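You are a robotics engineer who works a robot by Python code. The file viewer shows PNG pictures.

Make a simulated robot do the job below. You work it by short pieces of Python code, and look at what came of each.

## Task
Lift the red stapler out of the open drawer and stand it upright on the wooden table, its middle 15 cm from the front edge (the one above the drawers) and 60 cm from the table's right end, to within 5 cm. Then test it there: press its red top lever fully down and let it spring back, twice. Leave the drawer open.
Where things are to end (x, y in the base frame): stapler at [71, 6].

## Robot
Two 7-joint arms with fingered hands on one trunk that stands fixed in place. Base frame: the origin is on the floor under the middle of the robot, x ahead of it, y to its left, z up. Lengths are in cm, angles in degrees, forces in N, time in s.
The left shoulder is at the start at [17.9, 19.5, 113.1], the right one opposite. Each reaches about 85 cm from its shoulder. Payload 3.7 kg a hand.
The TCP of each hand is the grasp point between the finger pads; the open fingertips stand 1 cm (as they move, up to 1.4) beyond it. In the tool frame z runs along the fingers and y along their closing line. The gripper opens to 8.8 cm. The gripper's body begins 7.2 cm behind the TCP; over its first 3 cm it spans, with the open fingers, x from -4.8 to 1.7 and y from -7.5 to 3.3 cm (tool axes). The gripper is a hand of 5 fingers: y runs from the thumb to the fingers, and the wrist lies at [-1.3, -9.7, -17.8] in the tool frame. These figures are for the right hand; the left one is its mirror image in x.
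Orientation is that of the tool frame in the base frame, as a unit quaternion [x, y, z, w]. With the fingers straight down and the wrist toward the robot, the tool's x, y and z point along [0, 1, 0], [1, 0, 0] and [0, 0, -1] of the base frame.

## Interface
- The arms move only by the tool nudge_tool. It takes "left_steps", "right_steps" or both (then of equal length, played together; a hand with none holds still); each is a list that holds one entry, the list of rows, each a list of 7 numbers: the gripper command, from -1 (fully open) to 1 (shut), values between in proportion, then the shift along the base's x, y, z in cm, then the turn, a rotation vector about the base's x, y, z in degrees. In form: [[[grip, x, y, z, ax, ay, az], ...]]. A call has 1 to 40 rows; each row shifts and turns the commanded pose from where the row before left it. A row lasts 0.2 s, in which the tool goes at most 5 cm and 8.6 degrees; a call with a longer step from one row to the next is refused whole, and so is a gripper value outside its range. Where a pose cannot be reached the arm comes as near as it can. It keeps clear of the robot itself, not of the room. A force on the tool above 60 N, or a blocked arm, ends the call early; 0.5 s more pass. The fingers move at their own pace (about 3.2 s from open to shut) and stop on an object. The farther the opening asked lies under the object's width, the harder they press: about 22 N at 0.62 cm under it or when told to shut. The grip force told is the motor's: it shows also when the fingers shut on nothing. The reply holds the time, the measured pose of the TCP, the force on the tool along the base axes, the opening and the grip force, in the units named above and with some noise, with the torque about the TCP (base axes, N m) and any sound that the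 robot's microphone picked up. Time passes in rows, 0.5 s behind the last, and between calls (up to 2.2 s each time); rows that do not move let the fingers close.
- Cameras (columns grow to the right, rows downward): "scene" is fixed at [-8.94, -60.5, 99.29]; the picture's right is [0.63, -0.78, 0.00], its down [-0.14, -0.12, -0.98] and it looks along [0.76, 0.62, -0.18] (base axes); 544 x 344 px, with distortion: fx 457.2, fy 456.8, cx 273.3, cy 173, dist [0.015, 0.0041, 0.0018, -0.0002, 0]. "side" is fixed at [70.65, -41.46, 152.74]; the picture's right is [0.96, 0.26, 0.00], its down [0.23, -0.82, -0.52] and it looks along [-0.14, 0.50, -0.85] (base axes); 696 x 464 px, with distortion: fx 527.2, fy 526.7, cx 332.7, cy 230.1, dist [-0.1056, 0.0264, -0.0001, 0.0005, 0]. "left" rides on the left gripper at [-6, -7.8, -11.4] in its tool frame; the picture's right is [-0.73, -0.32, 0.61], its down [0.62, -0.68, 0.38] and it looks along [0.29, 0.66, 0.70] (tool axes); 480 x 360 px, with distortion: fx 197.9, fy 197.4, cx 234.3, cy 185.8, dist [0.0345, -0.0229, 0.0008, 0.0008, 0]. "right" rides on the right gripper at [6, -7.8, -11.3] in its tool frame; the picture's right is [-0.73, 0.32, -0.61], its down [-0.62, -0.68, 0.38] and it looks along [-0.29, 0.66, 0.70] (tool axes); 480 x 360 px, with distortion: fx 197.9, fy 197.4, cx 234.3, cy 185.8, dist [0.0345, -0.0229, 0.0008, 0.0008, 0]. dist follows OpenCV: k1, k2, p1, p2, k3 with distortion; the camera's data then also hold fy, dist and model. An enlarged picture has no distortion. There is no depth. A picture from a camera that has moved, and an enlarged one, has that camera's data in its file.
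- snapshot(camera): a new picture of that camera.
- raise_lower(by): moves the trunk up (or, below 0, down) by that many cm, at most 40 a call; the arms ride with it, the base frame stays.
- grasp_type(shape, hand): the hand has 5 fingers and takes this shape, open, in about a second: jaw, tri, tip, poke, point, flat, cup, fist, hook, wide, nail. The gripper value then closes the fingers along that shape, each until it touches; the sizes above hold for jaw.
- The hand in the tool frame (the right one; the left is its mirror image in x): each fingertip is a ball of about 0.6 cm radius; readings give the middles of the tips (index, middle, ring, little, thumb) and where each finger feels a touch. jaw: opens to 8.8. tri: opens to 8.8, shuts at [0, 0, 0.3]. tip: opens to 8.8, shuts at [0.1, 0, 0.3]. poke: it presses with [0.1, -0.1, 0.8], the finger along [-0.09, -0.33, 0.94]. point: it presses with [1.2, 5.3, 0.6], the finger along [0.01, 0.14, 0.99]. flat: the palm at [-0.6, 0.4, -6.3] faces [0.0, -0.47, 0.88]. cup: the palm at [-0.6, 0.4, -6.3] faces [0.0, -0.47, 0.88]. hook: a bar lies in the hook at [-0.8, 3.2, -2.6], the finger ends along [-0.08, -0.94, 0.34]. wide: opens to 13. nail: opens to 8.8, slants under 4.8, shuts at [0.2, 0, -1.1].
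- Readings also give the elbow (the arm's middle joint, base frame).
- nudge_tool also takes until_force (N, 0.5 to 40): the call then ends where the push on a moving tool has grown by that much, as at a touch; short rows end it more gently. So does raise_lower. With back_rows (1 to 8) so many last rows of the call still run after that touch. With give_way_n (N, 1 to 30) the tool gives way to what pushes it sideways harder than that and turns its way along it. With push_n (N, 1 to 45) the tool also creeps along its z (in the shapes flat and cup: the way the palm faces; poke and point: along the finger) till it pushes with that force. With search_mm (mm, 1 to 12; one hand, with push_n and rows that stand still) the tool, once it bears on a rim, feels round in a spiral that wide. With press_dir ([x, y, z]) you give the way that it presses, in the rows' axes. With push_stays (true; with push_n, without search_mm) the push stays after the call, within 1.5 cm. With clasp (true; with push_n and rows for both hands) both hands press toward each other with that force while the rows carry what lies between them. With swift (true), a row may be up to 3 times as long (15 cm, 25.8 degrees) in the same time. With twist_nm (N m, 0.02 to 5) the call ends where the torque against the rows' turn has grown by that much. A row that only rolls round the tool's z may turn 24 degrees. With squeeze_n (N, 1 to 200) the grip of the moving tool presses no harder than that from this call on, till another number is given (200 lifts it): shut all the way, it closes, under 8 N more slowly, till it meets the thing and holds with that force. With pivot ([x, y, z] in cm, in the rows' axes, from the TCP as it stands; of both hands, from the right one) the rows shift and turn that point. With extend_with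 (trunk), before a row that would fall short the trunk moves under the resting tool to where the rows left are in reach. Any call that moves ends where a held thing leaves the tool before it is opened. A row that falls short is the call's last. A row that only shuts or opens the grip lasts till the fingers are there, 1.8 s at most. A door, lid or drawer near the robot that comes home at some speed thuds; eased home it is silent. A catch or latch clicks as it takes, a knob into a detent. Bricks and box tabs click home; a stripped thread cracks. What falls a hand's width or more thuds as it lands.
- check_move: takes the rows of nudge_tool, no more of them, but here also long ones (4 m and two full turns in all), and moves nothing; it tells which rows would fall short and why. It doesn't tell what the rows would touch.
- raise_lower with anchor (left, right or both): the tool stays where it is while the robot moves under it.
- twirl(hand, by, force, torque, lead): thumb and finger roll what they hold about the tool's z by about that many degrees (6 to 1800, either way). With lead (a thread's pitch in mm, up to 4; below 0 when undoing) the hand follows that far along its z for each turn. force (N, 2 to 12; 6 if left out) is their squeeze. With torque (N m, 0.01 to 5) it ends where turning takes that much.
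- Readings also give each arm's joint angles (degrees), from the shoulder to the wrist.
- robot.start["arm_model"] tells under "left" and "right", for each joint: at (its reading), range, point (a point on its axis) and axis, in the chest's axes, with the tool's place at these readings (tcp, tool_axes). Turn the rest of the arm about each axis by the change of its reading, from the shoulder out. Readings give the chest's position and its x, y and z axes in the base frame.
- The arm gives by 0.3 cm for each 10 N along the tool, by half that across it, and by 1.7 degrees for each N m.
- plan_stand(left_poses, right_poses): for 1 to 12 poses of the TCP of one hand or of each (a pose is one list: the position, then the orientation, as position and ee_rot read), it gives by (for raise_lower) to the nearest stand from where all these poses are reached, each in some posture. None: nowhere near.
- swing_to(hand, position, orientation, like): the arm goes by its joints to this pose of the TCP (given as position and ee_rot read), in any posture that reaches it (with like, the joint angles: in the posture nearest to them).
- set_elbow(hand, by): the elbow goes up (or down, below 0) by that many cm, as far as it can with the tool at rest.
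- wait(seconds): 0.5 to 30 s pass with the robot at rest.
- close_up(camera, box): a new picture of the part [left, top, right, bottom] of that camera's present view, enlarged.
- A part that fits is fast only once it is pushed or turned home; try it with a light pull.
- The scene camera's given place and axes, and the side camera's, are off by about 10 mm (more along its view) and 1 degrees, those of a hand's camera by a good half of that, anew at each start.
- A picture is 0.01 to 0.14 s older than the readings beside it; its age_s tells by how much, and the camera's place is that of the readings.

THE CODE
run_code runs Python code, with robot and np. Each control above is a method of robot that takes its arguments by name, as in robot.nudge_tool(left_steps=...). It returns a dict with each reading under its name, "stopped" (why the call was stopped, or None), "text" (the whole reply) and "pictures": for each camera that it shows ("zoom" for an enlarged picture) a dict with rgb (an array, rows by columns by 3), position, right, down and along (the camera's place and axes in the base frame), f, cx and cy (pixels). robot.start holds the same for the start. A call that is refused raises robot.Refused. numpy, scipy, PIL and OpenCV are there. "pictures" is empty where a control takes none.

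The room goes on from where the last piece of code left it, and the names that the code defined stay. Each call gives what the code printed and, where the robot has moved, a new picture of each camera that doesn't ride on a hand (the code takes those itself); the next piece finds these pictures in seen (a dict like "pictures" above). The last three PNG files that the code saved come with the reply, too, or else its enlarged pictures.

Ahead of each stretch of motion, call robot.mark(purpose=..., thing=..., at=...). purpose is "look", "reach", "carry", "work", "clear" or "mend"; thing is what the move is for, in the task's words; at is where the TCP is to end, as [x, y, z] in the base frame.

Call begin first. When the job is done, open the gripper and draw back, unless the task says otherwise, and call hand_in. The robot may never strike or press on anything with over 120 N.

Request:
begin()

```text
The code runs in /workdir/runs/start0.
time_s: 0.0
left_position: [60.32, 14.3, 94.28]
left_ee_rot: [0.707, 0.707, 0.0, 0.0]
left_wrist_force: [0.0, 0.6, -0.4]
left_moment: [-0.01, -0.02, -0.04]
left_grip_width: 8.76
left_grasp_force: 0.1
left_shape: jaw
left_fingertips: [[-0.49, 4.88, 0.2], [0.95, 4.99, 0.29], [2.34, 5.0, -0.06], [3.57, 4.79, -1.64], [0.0, -4.99, 0.16]]
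left_joint angles: [60.6, 23.7, -23.6, 129.2, 22.9, -115.2, 36.5]
left_elbow: [37.74, 31.91, 89.19]
right_position: [48.93, -34.21, 95.48]
right_ee_rot: [0.707, 0.708, 0.0, 0.0]
right_wrist_force: [0.2, -0.1, -0.1]
right_moment: [0.0, 0.01, 0.02]
right_grip_width: 8.74
right_grasp_force: 0.1
right_shape: jaw
right_fingertips: [[0.51, 4.89, 0.22], [-0.87, 4.96, 0.27], [-2.31, 4.97, 0.05], [-3.71, 4.79, -1.56], [0.04, -5.08, 0.11]]
right_joint angles: [39.0, 122.7, -31.1, 141.8, 58.2, -32.0, 67.4]
right_elbow: [16.86, -48.05, 129.93]
trunk travel left (down, up): [-15.4, 26.1]
chest position: [16.12, 0.01, 113.94]
chest axes: [[0.8996, 0.0004, -0.4367], [-0.0004, 1.0, 0.0], [0.4367, 0.0002, 0.8996]]
at 0 s; pictures: scene, side
```

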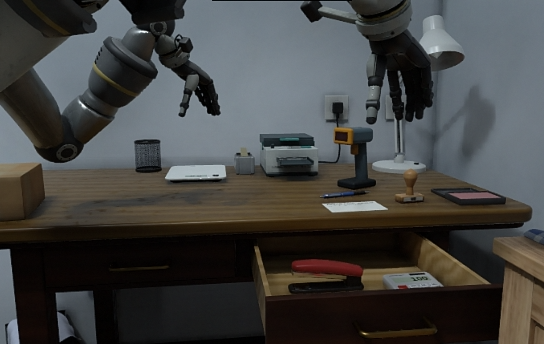

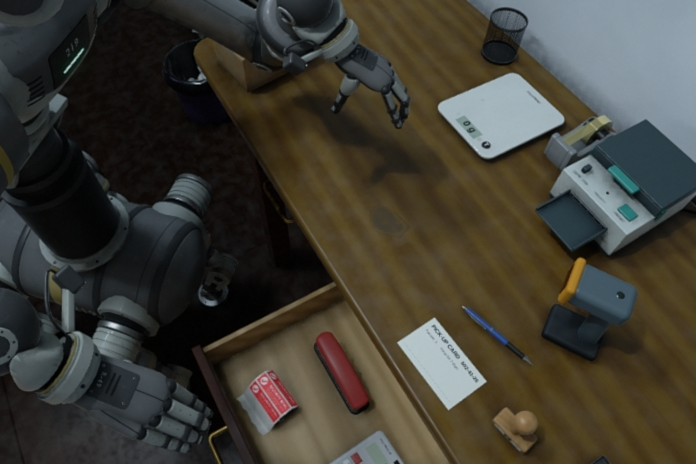

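```python
from PIL import Image
print(robot.start.keys())
print(robot.start['arm_model'])
def save(p,name): Image.fromarray(p['rgb']).save(name)
r=robot.close_up(camera='side',box=[270,300,420,440]); zs=r['pictures']['zoom']; save(zs,'zs.png'); print({k:v for k,v in zs.items() if k!='rgb'},zs['rgb'].shape)
r=robot.close_up(camera='scene',box=[270,235,390,315]); zc=r['pictures']['zoom']; save(zc,'zc.png'); print({k:v for k,v in zc.items() if k!='rgb'},zc['rgb'].shape)
r=robot.snapshot(camera='right'); pr=r['pictures']['right']; save(pr,'pr.png'); print({k:v for k,v in pr.items() if k!='rgb'})
```

```text
dict_keys(['stopped', 'text', 'time_s', 'left_position', 'left_ee_rot', 'left_wrist_force', 'left_moment', 'left_grip_width', 'left_grasp_force', 'left_shape', 'left_fingertips', 'left_joint angles', 'left_elbow', 'right_position', 'right_ee_rot', 'right_wrist_force', 'right_moment', 'right_grip_width', 'right_grasp_force', 'right_shape', 'right_fingertips', 'right_joint angles', 'right_elbow', 'trunk travel left (down, up)', 'chest position', 'chest axes', 'pictures', 'arm_model'])
{'left': {'at': [60.6, 23.69, -23.6, 129.16, 22.86, -115.17, 36.49], 'range': [[-66.0, 170.0], [-23.0, 147.0], [-147.0, 147.0], [2.0, 144.0], [-164.0, 164.0], [-115.0, 115.0], [-172.0, 172.0]], 'point': [[2.0, 12.5, 0.0], [2.0, 19.5, 0.0], [9.97, 23.51, -4.49], [30.32, 31.77, -12.8], [32.84, 26.72, -4.21], [31.87, 15.48, 13.37], [36.76, 15.48, 10.86]], 'axis': [[0.0, -1.0, 0.0], [0.4909, 0.0, 0.8712], [-0.7978, -0.4017, 0.4495], [0.1242, -0.8391, -0.5295], [0.0465, 0.538, -0.8417], [-0.2707, -0.8043, -0.529], [-0.89, -0.0003, 0.4559]], 'slides': [False, False, False, False, False, False, False], 'tcp': [48.35, 14.23, 1.6], 'tool_axes': [[-0.0005, 1.0, -0.0003], [0.8997, 0.0006, 0.4364], [0.4364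, 0.0, -0.8997]]}, 'right': {'at': [39.0, 122.68, -31.08, 141.81, 58.15, -31.97, 67.38], 'range': [[-66.0, 170.0], [-23.0, 147.0], [-147.0, 147.0], [2.0, 144.0], [-164.0, 164.0], [-115.0, 115.0], [-172.0, 172.0]], 'point': [[2.0, -12.5, 0.0], [2.0, -19.5, 0.0], [-1.39, -27.9, 4.19], [-6.49, -48.35, 14.57], [3.43, -45.76, 13.8], [21.13, -35.54, 9.51], [26.03, -35.54, 7.01]], 'axis': [[0.0, -1.0, 0.0], [-0.7771, 0.0, -0.6293], [-0.3398, -0.8417, 0.4196], [-0.0525, 0.4624, 0.8851], [0.8476, 0.4893, -0.2053], [0.4208, -0.3842, 0.8218], [0.8902, 0.0005, -0.4556]], 'slides': [False, False, False, False, False, False, False], 'tcp': [37.61, -34.27, -2.25], 'tool_axes': [[-0.0006, 1.0, -0.0002], [0.8996, 0.0006, 0.4367], [0.4367, 0.0001, -0.8996]]}}
{'position': array([ 70.65, -41.46, 152.74]), 'right': array([0.9644, 0.2644, 0.    ]), 'down': array([ 0.2256, -0.8227, -0.5219]), 'along': array([-0.138 ,  0.5033, -0.853 ]), 'f': 1680.7, 'cx': 308.0, 'cy': -223.5, 'age_s': 0.037} (460, 696, 3)
{'position': array([ -8.94, -60.5 ,  99.29]), 'right': array([ 0.6289, -0.7775,  0.    ]), 'down': array([-0.1423, -0.1151, -0.9831]), 'along': array([ 0.7643,  0.6183, -0.183 ]), 'f': 1980.0, 'cx': 26.8, 'cy': -267.9, 'age_s': 0.028} (346, 544, 3)
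{'position': array([ 41.08, -28.29, 107.07]), 'right': array([ 0.3231, -0.7255,  0.6077]), 'down': array([-0.6807, -0.6243, -0.3834]), 'along': array([ 0.6575, -0.2897, -0.6956]), 'f': 197.9, 'cx': 234.3, 'cy': 185.8, 'fy': 197.4, 'dist': array([ 0.0345, -0.0229,  0.0008,  0.0008,  0.    ]), 'model': 'radial', 'age_s': 0.05}
at 0 s; pictures: zs.png, zc.png, pr.png
```

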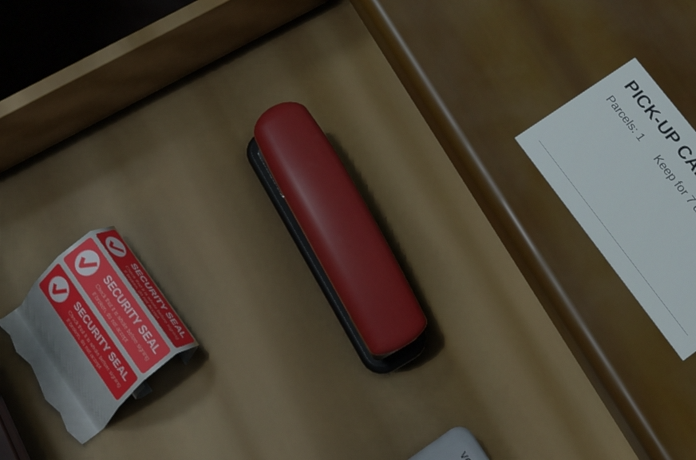

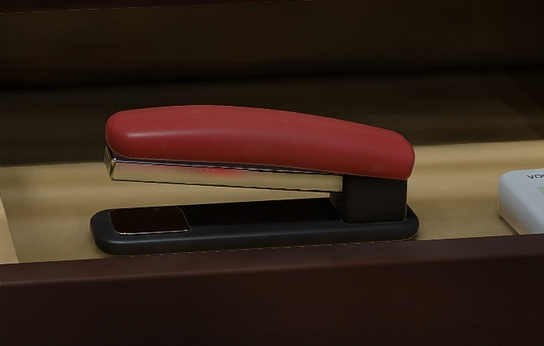

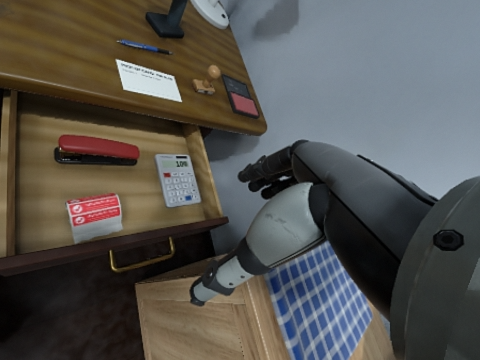

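```python
import cv2
P0=robot.start['pictures']
for k,p in P0.items(): print(k,{a:v for a,v in p.items() if a!='rgb'})
def ray(p,u,v):
    f=p['f']; fy=p.get('fy',f)
    if 'dist' in p:
        K=np.array([[f,0,p['cx']],[0,fy,p['cy']],[0,0,1.]])
        x,y=cv2.undistortPoints(np.array([[[u,v]]],float),K,np.array(p['dist'],float))[0,0]
    else: x,y=(u-p['cx'])/f,(v-p['cy'])/fy
    d=x*np.array(p['right'])+y*np.array(p['down'])+np.array(p['along'])
    return np.array(p['position'],float),d/np.linalg.norm(d)
def proj(p,X):
    X=np.atleast_2d(np.array(X,float))-np.array(p['position'])
    c=np.stack([X@p['right'],X@p['down'],X@p['along']],1)
    f=p['f']; fy=p.get('fy',f)
    K=np.array([[f,0,p['cx']],[0,fy,p['cy']],[0,0,1.]])
    o,_=cv2.projectPoints(c,np.zeros(3),np.zeros(3),K,np.array(p.get('dist',np.zeros(5)),float))
    return o[:,0]
def tri(*obs):
    A=np.zeros((3,3));b=np.zeros(3);R=[]
    for p,u,v in obs:
        o,d=ray(p,u,v);M=np.eye(3)-np.outer(d,d);A+=M;b+=M@o;R.append((o,M))
    X=np.linalg.solve(A,b)
    return X.round(2),[round(float(np.linalg.norm(M@(X-o))),2) for o,M in R]
def onz(p,u,v,z):
    o,d=ray(p,u,v); return (o+d*(z-o[2])/d[2]).round(2)
def big(p,name,s=2,box=None):
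    im=Image.fromarray(p['rgb'])
    if box: im=im.crop(box)
    im.resize((im.width*s,im.height*s),Image.LANCZOS).save(name)
r=robot.close_up(camera='right',box=[30,95,170,200]); zr=r['pictures']['zoom']; big(zr,'zr.png'); print({k:v for k,v in zr.items() if k!='rgb'},zr['rgb'].shape)
r=robot.snapshot(camera='left'); pl=r['pictures']['left']; big(pl,'pl.png')
big(P0['scene'],'scene.png',3)
```

```text
scene {'position': array([ -8.94, -60.5 ,  99.29]), 'right': array([ 0.6289, -0.7775,  0.    ]), 'down': array([-0.1423, -0.1151, -0.9831]), 'along': array([ 0.7643,  0.6183, -0.183 ]), 'f': 457.2, 'cx': 273.3, 'cy': 173.0, 'fy': 456.8, 'dist': array([ 0.015 ,  0.0041,  0.0018, -0.0002,  0.    ]), 'model': 'radial', 'age_s': 0.028}
right {'position': array([ 41.08, -28.29, 107.07]), 'right': array([ 0.3231, -0.7255,  0.6077]), 'down': array([-0.6807, -0.6243, -0.3834]), 'along': array([ 0.6575, -0.2897, -0.6956]), 'f': 197.9, 'cx': 234.3, 'cy': 185.8, 'fy': 197.4, 'dist': array([ 0.0345, -0.0229,  0.0008,  0.0008,  0.    ]), 'model': 'radial', 'age_s': 0.05}
left {'position': array([ 52.63,   8.33, 105.65]), 'right': array([-0.3218, -0.7255, -0.6083]), 'down': array([-0.6817,  0.6234, -0.3828]), 'along': array([ 0.657 ,  0.2915, -0.6952]), 'f': 197.9, 'cx': 234.3, 'cy': 185.8, 'fy': 197.4, 'dist': array([ 0.0345, -0.0229,  0.0008,  0.0008,  0.    ]), 'model': 'radial', 'age_s': 0.037}
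side {'position': array([ 70.65, -41.46, 152.74]), 'right': array([0.9644, 0.2644, 0.    ]), 'down': array([ 0.2256, -0.8227, -0.5219]), 'along': array([-0.138 ,  0.5033, -0.853 ]), 'f': 527.2, 'cx': 332.7, 'cy': 230.1, 'fy': 526.7, 'dist': array([-1.056e-01,  2.640e-02, -1.000e-04,  5.000e-04,  0.000e+00]), 'model': 'radial', 'age_s': 0.037}
{'position': array([ 41.08, -28.29, 107.07]), 'right': array([ 0.3231, -0.7255,  0.6077]), 'down': array([-0.6807, -0.6243, -0.3834]), 'along': array([ 0.6575, -0.2897, -0.6956]), 'f': 675.3, 'cx': 696.2, 'cy': 309.9, 'age_s': 0.05} (358, 480, 3)
at 0 s; pictures: zr.png, pl.png, scene.png
```

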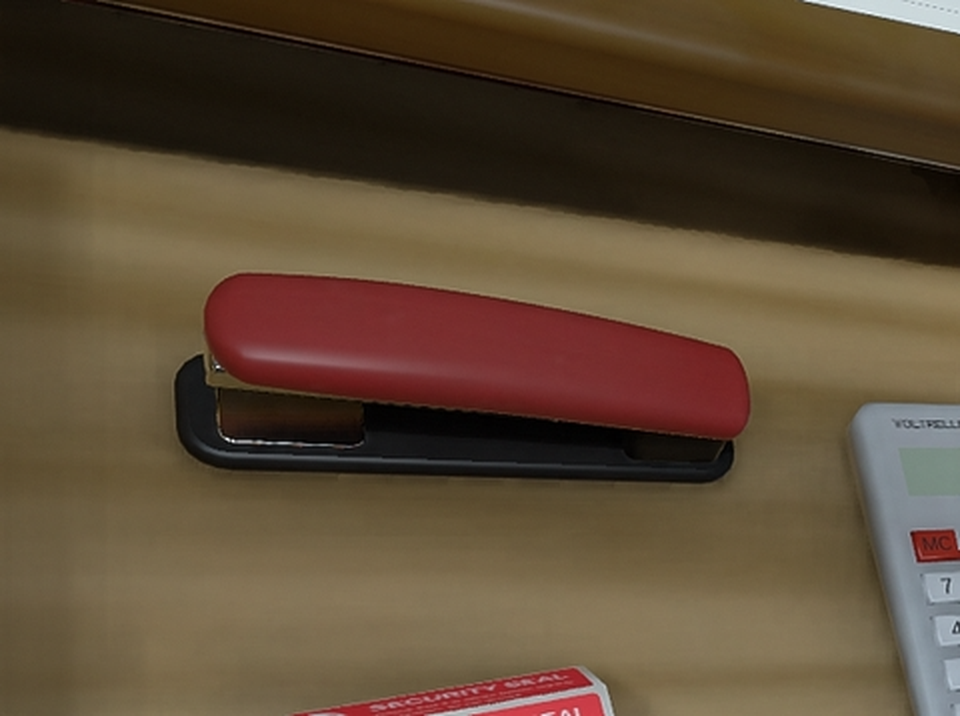

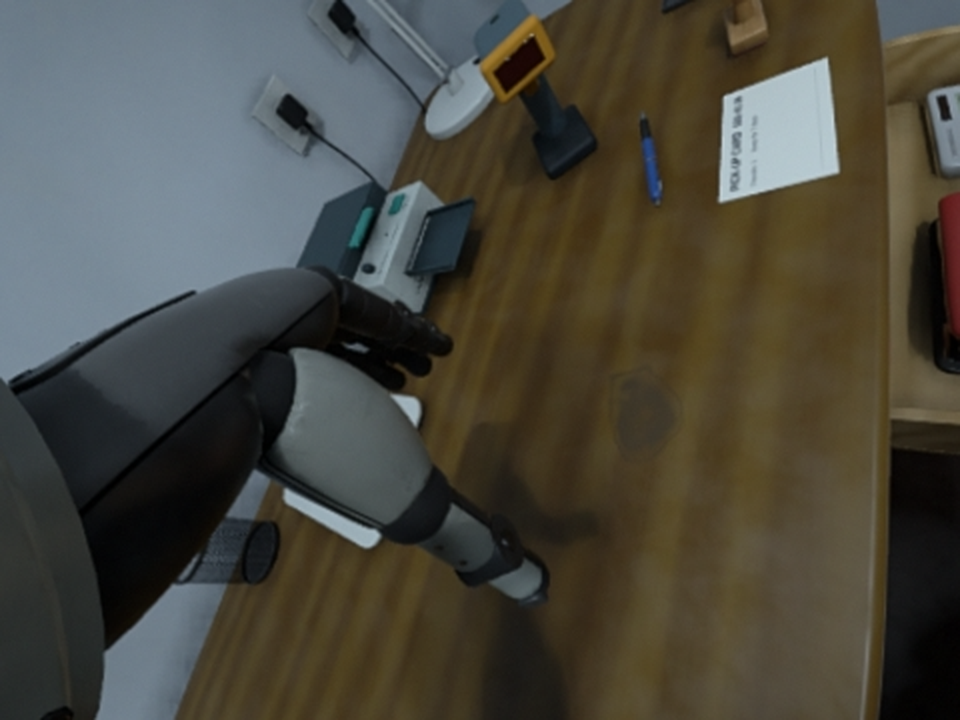

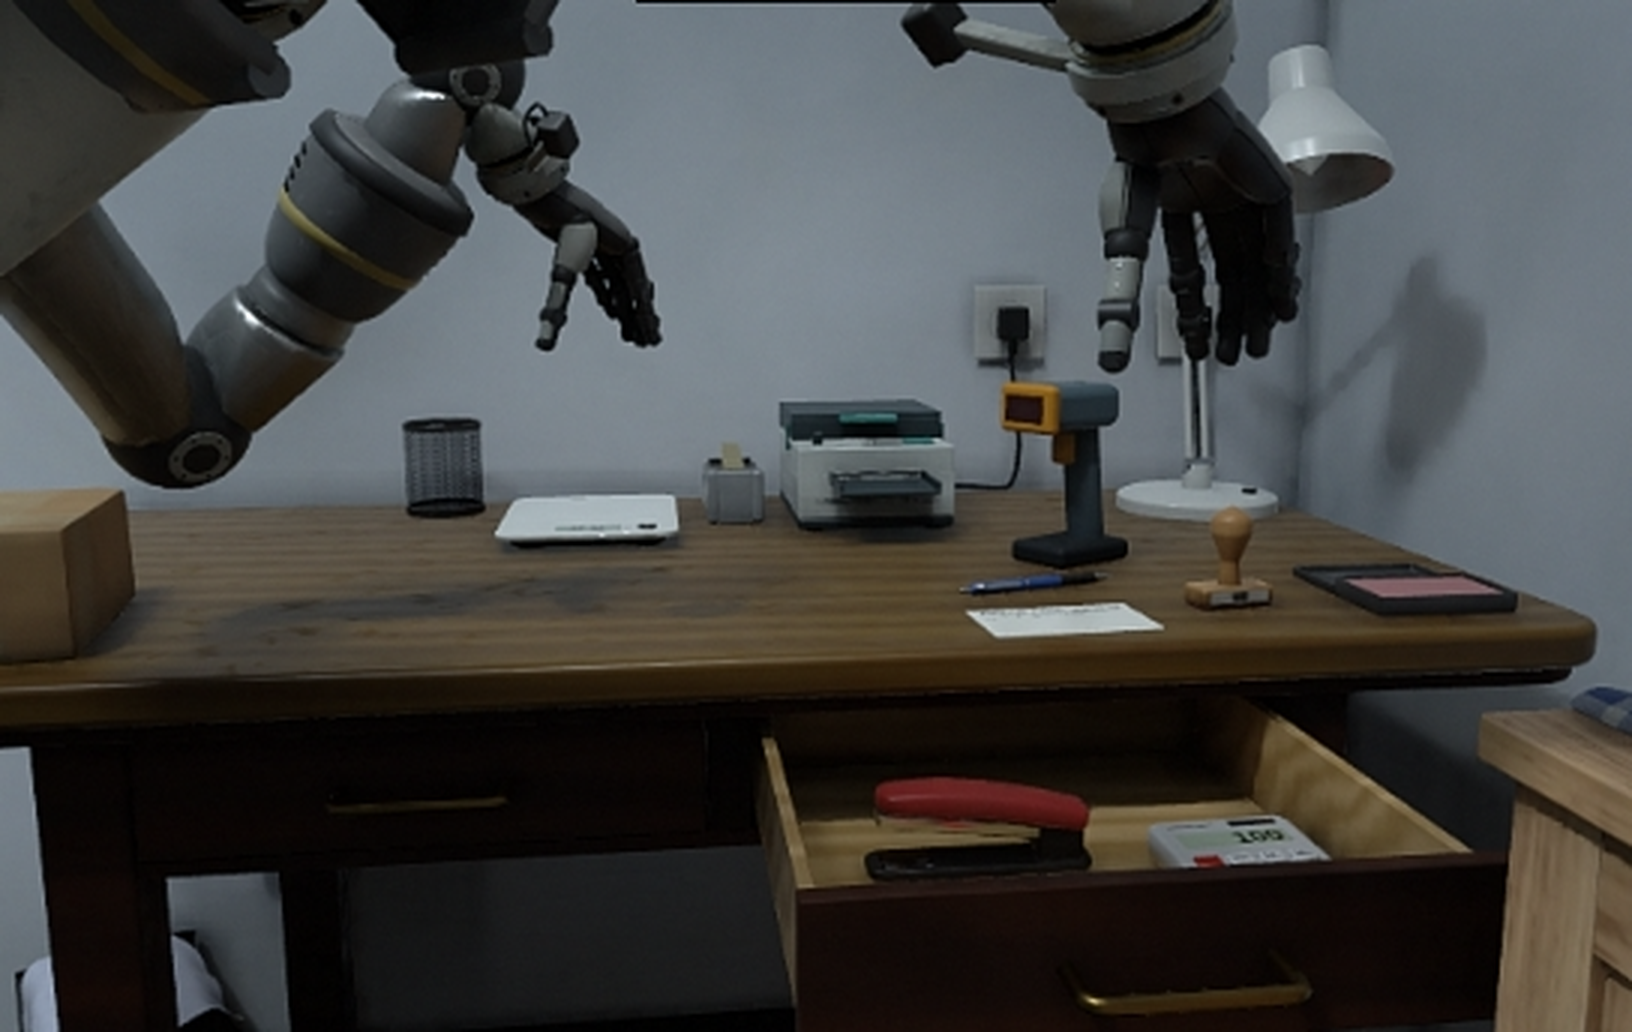

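```python
S=P0['side'];C=P0['scene']
big(S,'side.png',2); big(pr,'pr.png',3,box=(0,0,300,300))
# card corners: A near-left, B far-left, Cc far-right, D near-right
card={'A':[(S,397.5,343),(C,999/3,637/3),(pl,839/2,173/2),(pr,123.5,89)],
'B':[(S,435,317.5),(C,966/3,610/3),(pl,719/2,202/2),(pr,115.5,59)],
'C':[(S,486.5,380),(C,1122/3,602/3),(pl,723/2,96/2),(pr,174,76)],
'D':[(S,448.5,410),(C,1164/3,628/3),(pl,827/2,58/2),(pr,182,101.5)]}
for k,v in card.items(): print(k,tri(*v),tri(v[0],v[1]),tri(v[2],v[3]))
```

```text
A (array([ 72.98, -11.76,  73.59]), [0.31, 0.99, 0.68, 0.12]) (array([ 72.91, -11.33,  72.95]), [0.52, 0.52]) (array([ 73.07, -12.  ,  73.98]), [0.27, 0.27])
B (array([77.92, -5.99, 73.66]), [0.36, 1.15, 0.78, 0.19]) (array([77.87, -5.42, 72.95]), [0.61, 0.61]) (array([78.09, -6.3 , 74.  ]), [0.32, 0.32])
C (array([ 87.38, -14.25,  73.91]), [0.24, 1.21, 0.79, 0.45]) (array([ 87.4 , -13.67,  73.1 ]), [0.56, 0.56]) (array([ 87.95, -14.65,  73.99]), [0.32, 0.32])
D (array([ 82.47, -20.  ,  73.76]), [0.35, 1.13, 0.74, 0.3]) (array([ 82.45, -19.57,  73.04]), [0.61, 0.61]) (array([ 82.8 , -20.33,  73.94]), [0.32, 0.32])
at 0 s; pictures: side.png, pr.png
```

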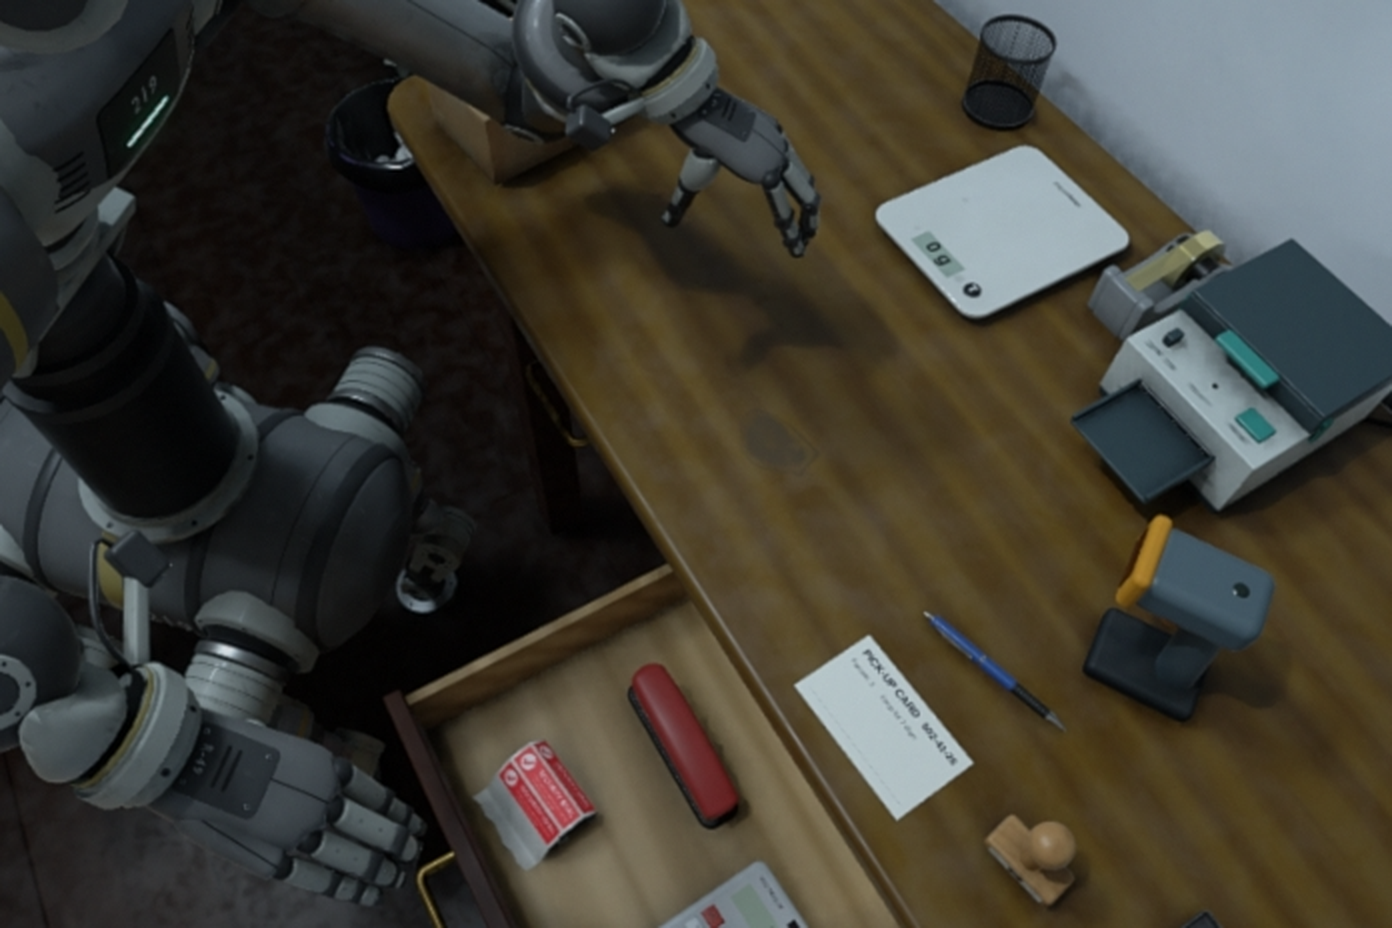

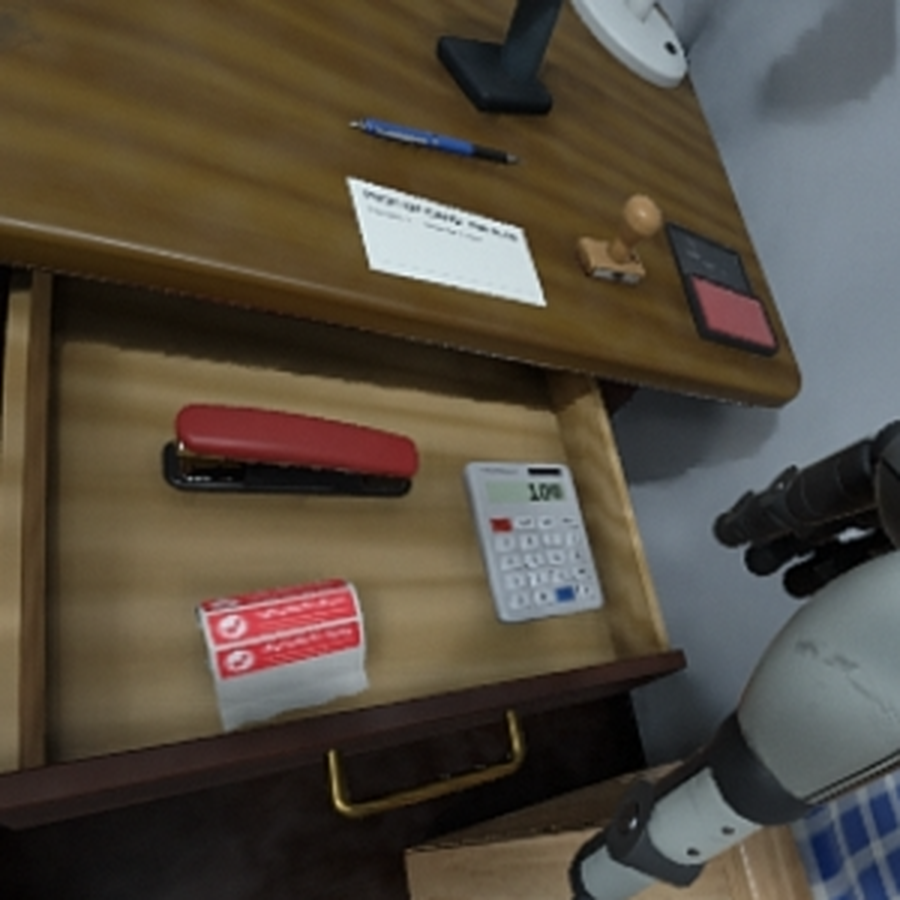

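```python
from scipy.spatial.transform import Rotation as Rot
from PIL import ImageDraw
st=robot.start
def tips(r,h):
    R=Rot.from_quat(r[h+'_ee_rot']); return R.apply(np.array(r[h+'_fingertips']))+np.array(r[h+'_position'])
def overlay(p,pts,name,s=2,lines=None,rad=3):
    im=Image.fromarray(p['rgb']); im=im.resize((im.width*s,im.height*s),Image.LANCZOS); d=ImageDraw.Draw(im)
    if pts is not None and len(pts):
        for u,v in proj(p,pts):
            u=(u+.5)*s;v=(v+.5)*s; d.ellipse([u-rad,v-rad,u+rad,v+rad],outline=(0,255,0))
    for L in lines or []:
        d.line([tuple((q+.5)*s) for q in proj(p,L)],fill=(0,255,255),width=1)
    im.save(name)
T=np.vstack([tips(st,'left'),tips(st,'right')])
z1=robot.close_up(camera='scene',box=[165,75,240,125])['pictures']['zoom']; overlay(z1,T,'a.png',1)
z2=robot.close_up(camera='scene',box=[360,80,435,130])['pictures']['zoom']; overlay(z2,T,'b.png',1)
z3=robot.close_up(camera='side',box=[315,65,431,142])['pictures']['zoom']; overlay(z3,T,'c.png',1)
print(proj(z1,T[:5]),proj(z2,T[5:]),proj(z3,T[:5]))
```

```text
[[420.80108002 251.31966474]
 [392.31960071 252.55258363]
 [362.94733834 240.65073281]
 [331.61626161 192.21695008]
 [179.40322861 262.1403971 ]] [[316.07107183 253.18240688]
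 [381.79528793 258.0942768 ]
 [451.74791203 249.92877282]
 [522.81022307 171.00417611]
 [116.42443638 274.46168473]] [[475.21363674 346.68104465]
 [490.39184043 309.93380872]
 [502.97420738 262.40933461]
 [511.20092922 183.12070033]
 [109.18976989 257.68478228]]
at 0 s; pictures: a.png, b.png, c.png
```

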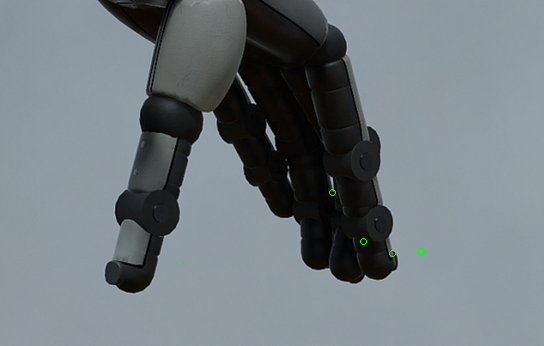

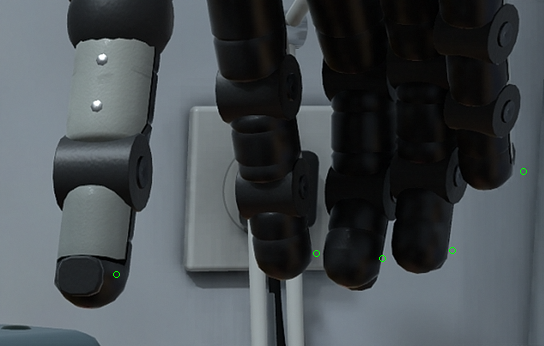

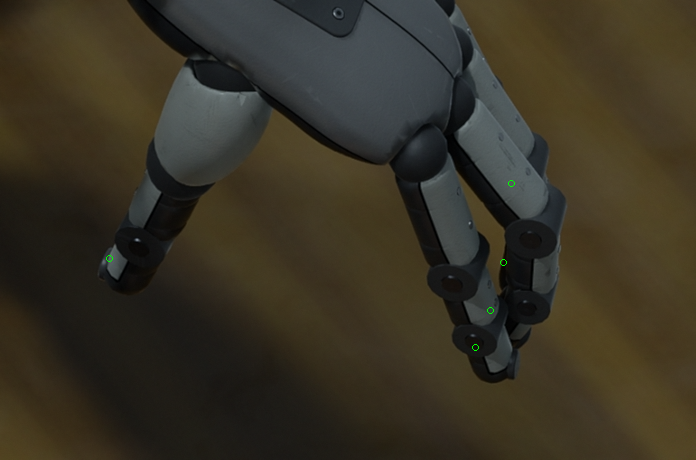

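```python
z4=robot.close_up(camera='side',box=[130,385,246,462])['pictures']['zoom']; overlay(z4,T,'a.png',1)
z5=robot.close_up(camera='right',box=[140,140,380,320])['pictures']['zoom']; overlay(z5,T[5:],'b.png',2)
z6=robot.close_up(camera='left',box=[130,150,350,315])['pictures']['zoom']; overlay(z6,T[:5],'c.png',2)
print(proj(z4,T[5:]),proj(z5,T[5:]),proj(z6,T[:5]))
```

```text
[[423.69918532 175.57295946]
 [399.0457694  250.54521581]
 [366.09444226 327.2861464 ]
 [303.91452609 389.7914052 ]
 [-63.27716899  58.37912359]] [[208.48865931  75.04784804]
 [229.18032669  93.20269428]
 [253.43949382 110.11856138]
 [298.91088704 119.26079059]
 [123.52492243 305.53038701]] [[204.24333485  60.90426352]
 [180.91488108  81.528369  ]
 [152.88736607  98.36271332]
 [105.62239987 106.79049616]
 [296.06238635 314.63600581]]
at 0 s; pictures: a.png, b.png, c.png
```

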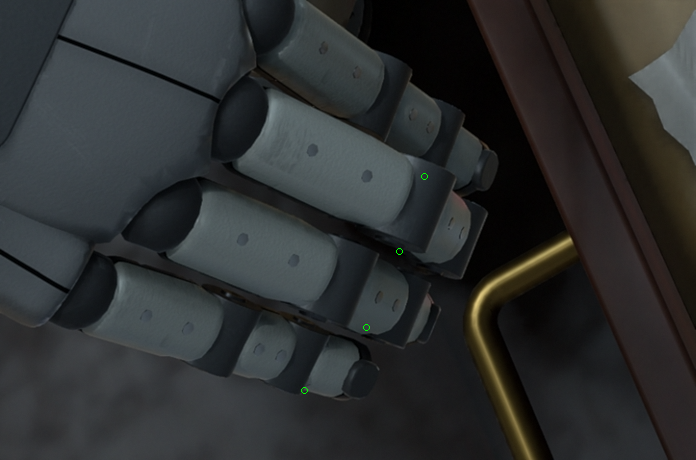

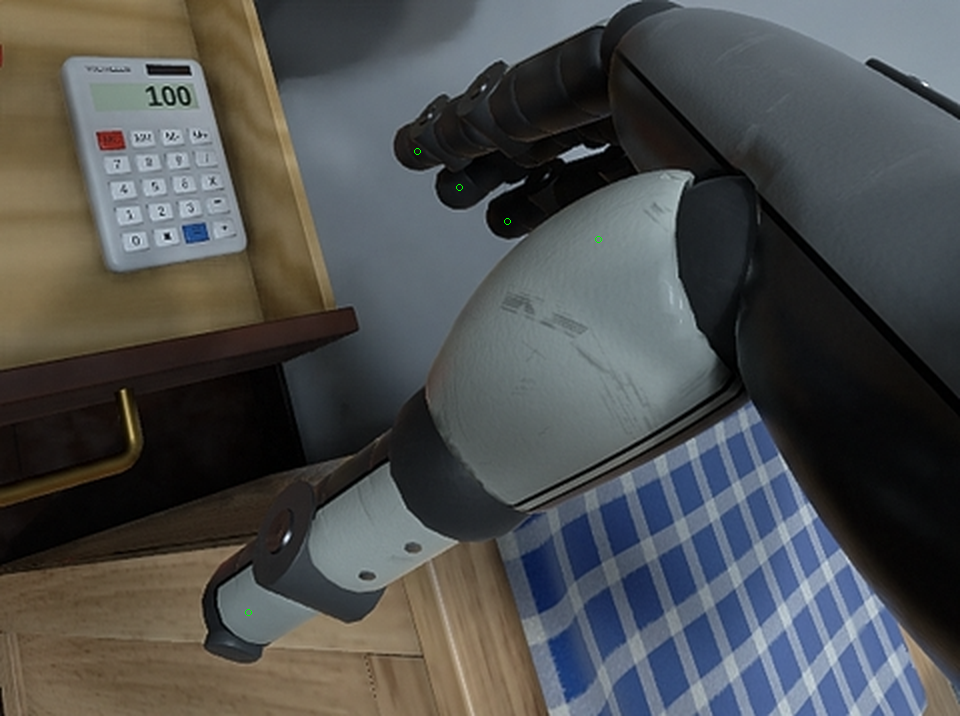

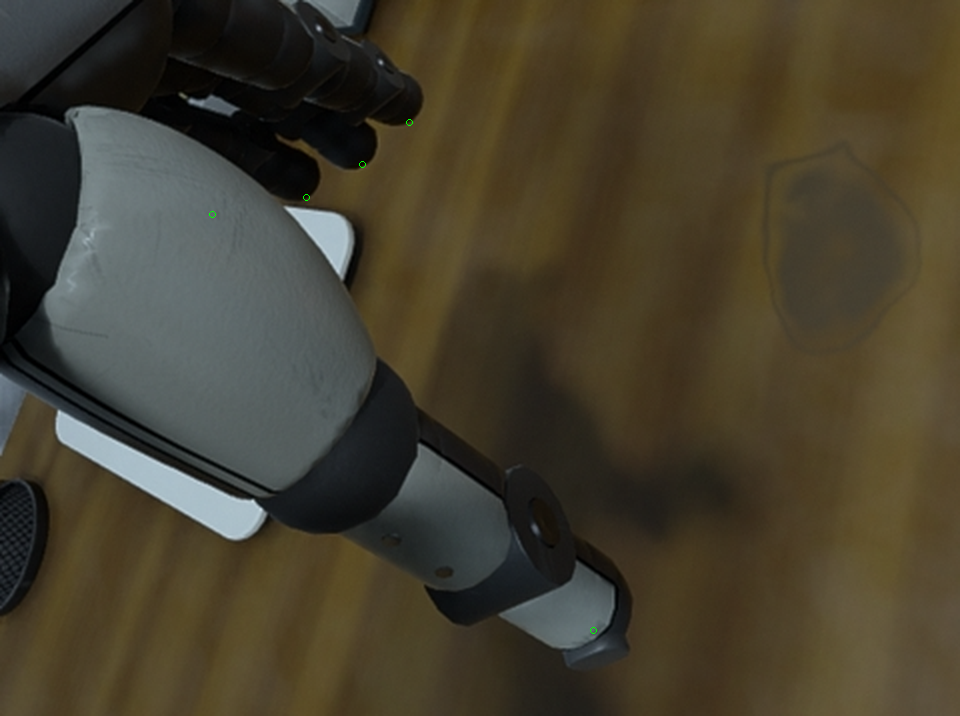

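```python
d1=robot.close_up(camera='side',box=[185,270,476,464])['pictures']['zoom']; big(d1,'a.png',2)
d2=robot.close_up(camera='scene',box=[240,175,510,344])['pictures']['zoom']; big(d2,'b.png',3)
d3=robot.close_up(camera='right',box=[0,50,290,280])['pictures']['zoom']; big(d3,'c.png',3)
```

```text
at 0 s; pictures: a.png, b.png, c.png
```

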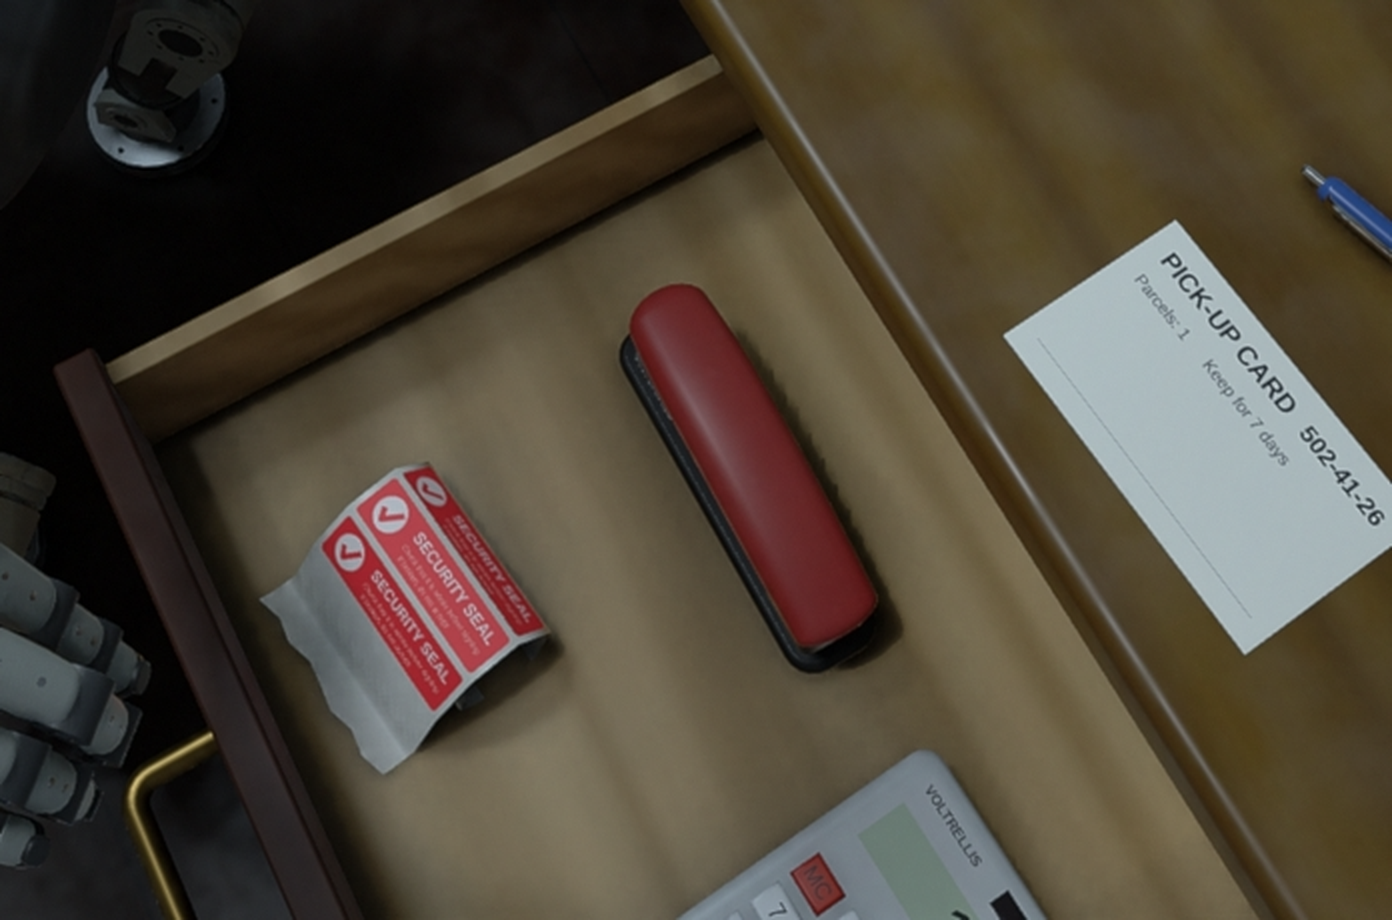

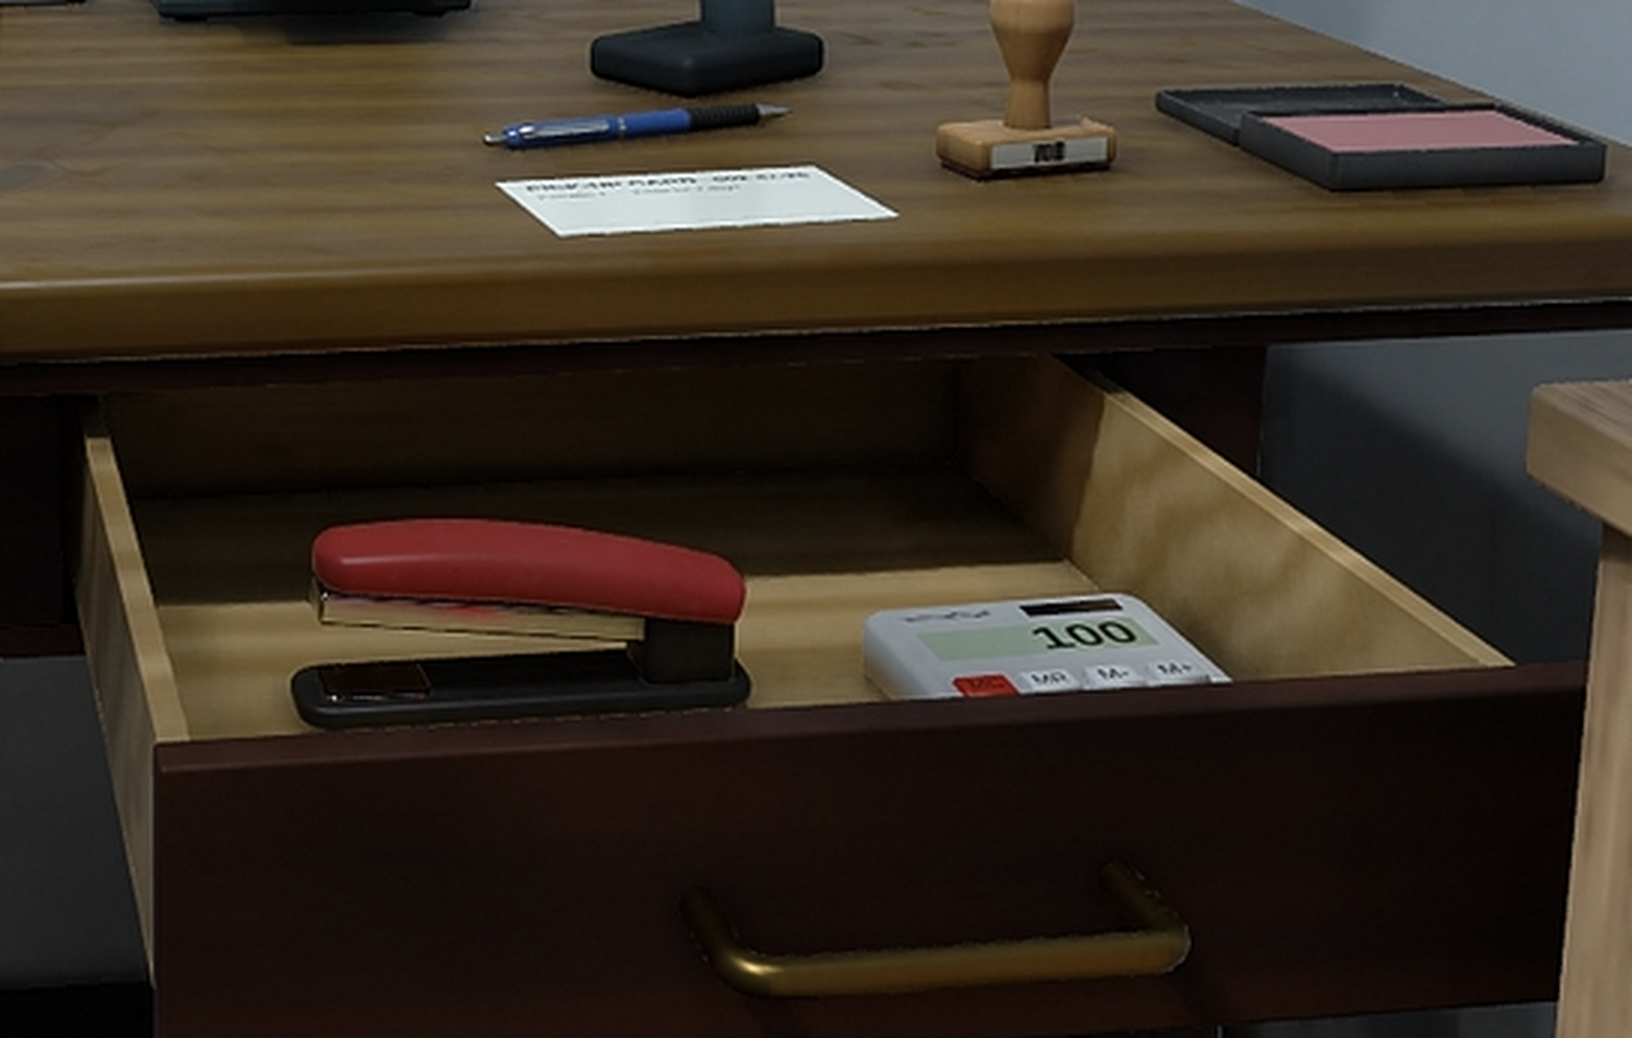

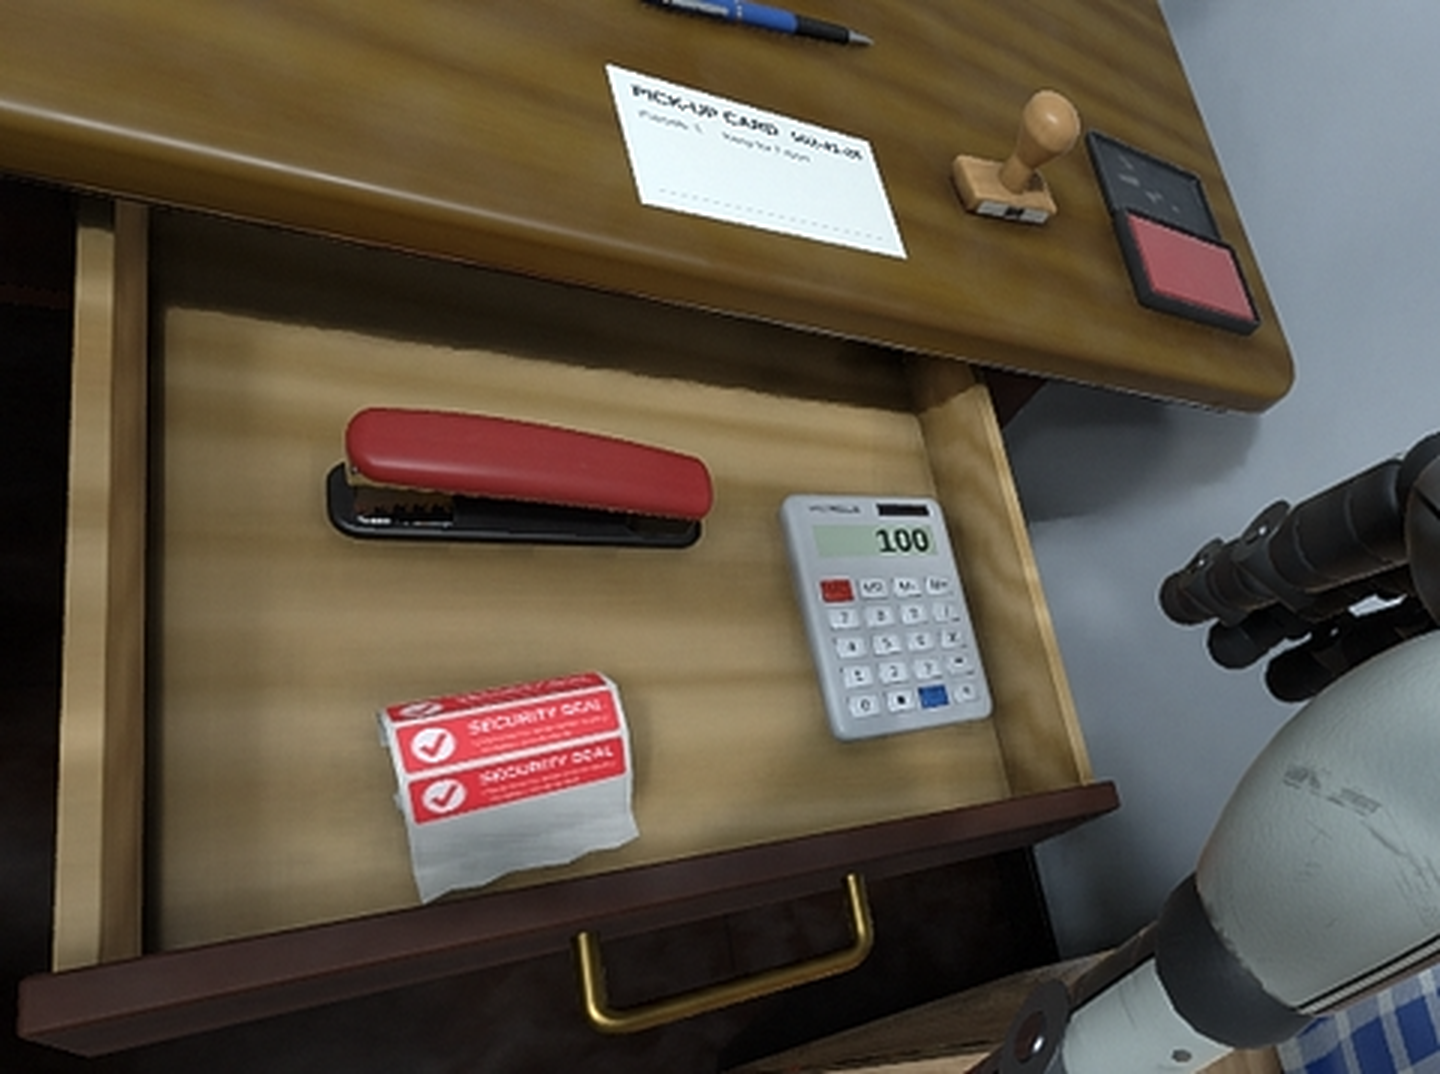

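```python
from scipy.optimize import least_squares
def q(p,u,v,s): return (p,(u+.5)/s-.5,(v+.5)/s-.5)
camof={}
for n,ps in dict(side=[S,zs,z3,z4,d1],scene=[C,zc,z1,z2,d2],right=[pr,zr,z5,d3],left=[pl,z6]).items():
    for p in ps: p['cam']=n
pts={
'A':[q(d1,1003,335,2),q(d2,559,237,3),q(d3,641,203,3),q(pl,839,173,2)],
'B':[q(d1,1176,219,2),q(d2,495,182,3),q(d3,606,64,3),q(pl,719,202,2)],
'C':[q(S,973,762,2),q(d2,815,166,3),q(d3,868,141,3),q(pl,723,96,2)],
'D':[q(d1,1245,655,2),q(d2,901,215,3),q(d3,907,259,3),q(pl,827,58,2)],
'pentip':[q(S,1065,729,2),q(d2,792,111,3),q(d3,874,43,3),q(pl,642,112,2)],
'penend':[q(d1,1305,171,2),q(d2,485,139,3),q(pr,350,125,3),q(pl,658,207,2)],
'MC':[q(d1,819,880,2),q(d2,985,684,3),q(d3,836,588,3)],
'knob':[q(S,1052,845,2),q(C,1231,529,3),q(d3,1050,120,3)],
'dfl':[q(d1,55,367,2),q(d2,160,770,3),q(d3,19,1032,3)],
'dfl2':[q(d1,93,348,2),q(d2,155,744,3),q(d3,21,979,3)],
'chk1':[q(d1,390,514,2),q(d3,432,745,3)],
'chk2':[q(d1,349,552,2),q(d3,444,796,3)],
'lab':[q(d1,385,774,2),q(d3,638,835,3)],
}
known=[(T[4],(z1,133,272)),(T[0],(z1,376,260)),(T[1],(z1,347,263)),(T[2],(z1,318,251)),(T[3],(z1,283,201)),
(T[9],(z2,92,273)),(T[5],(z2,282,249)),(T[6],(z2,352,258)),(T[7],(z2,420,243)),(T[8],(z2,485,163)),
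(T[4],(z3,127,272)),(T[0],(z3,492,361)),(T[5],(z4,463,170)),(T[8],(z4,343,374)),
(T[5],q(z5,417,147,2)),(T[6],q(z5,459,186,2)),(T[7],q(z5,509,217,2)),(T[9],q(z5,241,604,2)),
(T[0],q(z6,398,100,2)),(T[1],q(z6,351,143,2)),(T[2],q(z6,294,175,2)),(T[4],q(z6,590,606,2))]
cams=['side','scene','right','left']
def corr(p,x):
    R=Rot.from_rotvec(np.radians(x[3:6])).as_matrix()
    B=np.stack([p['right'],p['down'],p['along']],1)
    o=dict(p); o['position']=np.array(p['position'])+B@x[:3]; B2=B@R
    o['right'],o['down'],o['along']=B2.T; return o
names=list(pts)
def ang(p,u,v,X):
    o,d=ray(p,u,v); e=X-o; e/=np.linalg.norm(e); return np.degrees(np.cross(d,e))
sig={'side':(1,.8),'scene':(1,.8),'right':(.5,.5),'left':(.5,.5)}
def res(x):
    cx={c:x[6*i:6*i+6] for i,c in enumerate(cams)}; out=[]
    for c in cams: out+= [cx[c][:3]/sig[c][0],cx[c][3:]/sig[c][1]]
    for i,n in enumerate(names):
        X=x[24+3*i:27+3*i]
        for p,u,v in pts[n]: out.append(ang(corr(p,cx[p['cam']]),u,v,X)/(0.06 if p['cam'] in('side','scene') else .12))
    for X,(p,u,v) in known: out.append(ang(corr(p,cx[p['cam']]),u,v,X)/(0.15 if p['cam'] in('side','scene') else .5))
    zs_=x[24:].reshape(-1,3)[:4,2]; out.append((zs_-zs_.mean())/0.05)
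    return np.concatenate(out)
x0=np.concatenate([np.zeros(24)]+[tri(*pts[n])[0] for n in names])
sol=least_squares(res,x0); CX={c:sol.x[6*i:6*i+6] for i,c in enumerate(cams)}
np.set_printoptions(suppress=True,precision=2)
print(sol.cost,CX)
for n,X in zip(names,sol.x[24:].reshape(-1,3)): print(n,X)
def K(p,c=None): return corr(p,CX[c or p['cam']])
D1,D2,D3,ZS,ZC,ZR=[K(p) for p in (d1,d2,d3,zs,zc,zr)]
print('anvil FL',tri(q(ZC,115,234,1),q(ZR,220,440,2)))
print('anvil RL',tri(q(ZC,190,230,1),q(ZR,362,445,2)))
print('chan front bottom',tri(q(ZC,111,179,1),q(ZR,208,386,2)))
print('nose',tri(q(ZC,108,130,1),q(ZR,205,320,2),q(ZS,273,106,1)))
print('tail',tri(q(ZC,412,155,1),q(ZR,748,395,2),q(ZS,408,343,1)))
print('floor corner', tri(q(D1,160,442,2),q(D3,142,955,3)))
```

```text
11.640935377864176 {'side': array([-0.81,  0.21, -0.73,  0.3 ,  0.25, -0.1 ]), 'scene': array([-0.42,  0.28,  0.53,  0.32,  0.97,  0.35]), 'right': array([ 0.08,  0.07,  0.07, -0.08, -0.18, -0.31]), 'left': array([ 0.05,  0.38,  0.17, -0.25,  0.53,  0.59])}
A [ 72.66 -11.98  73.52]
B [77.71 -6.23 73.56]
C [ 87.31 -14.56  73.56]
D [ 82.29 -20.37  73.54]
pentip [ 93.93 -10.33  73.98]
penend [81.72 -3.26 73.91]
MC [ 70.84 -28.74  62.1 ]
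knob [ 92.1  -20.99  79.54]
dfl [ 40.01 -20.35  68.55]
dfl2 [ 41.01 -19.36  68.55]
chk1 [ 52.47 -21.02  63.69]
chk2 [ 51.33 -22.58  62.96]
lab [ 54.76 -29.2   60.31]
anvil FL (array([ 59.08, -11.82,  61.11]), [0.05, 0.05])
anvil RL (array([ 61.45, -14.19,  61.11]), [0.01, 0.01])
chan front bottom (array([ 59.18, -11.46,  63.59]), [0.0, 0.0])
nose (array([ 59.85, -10.76,  65.52]), [0.04, 0.04, 0.06])
tail (array([ 69.92, -20.71,  63.56]), [0.06, 0.11, 0.16])
floor corner (array([ 42.77, -19.98,  62.02]), [0.38, 0.38])
at 0 s; pictures: none, as the robot has not moved
```

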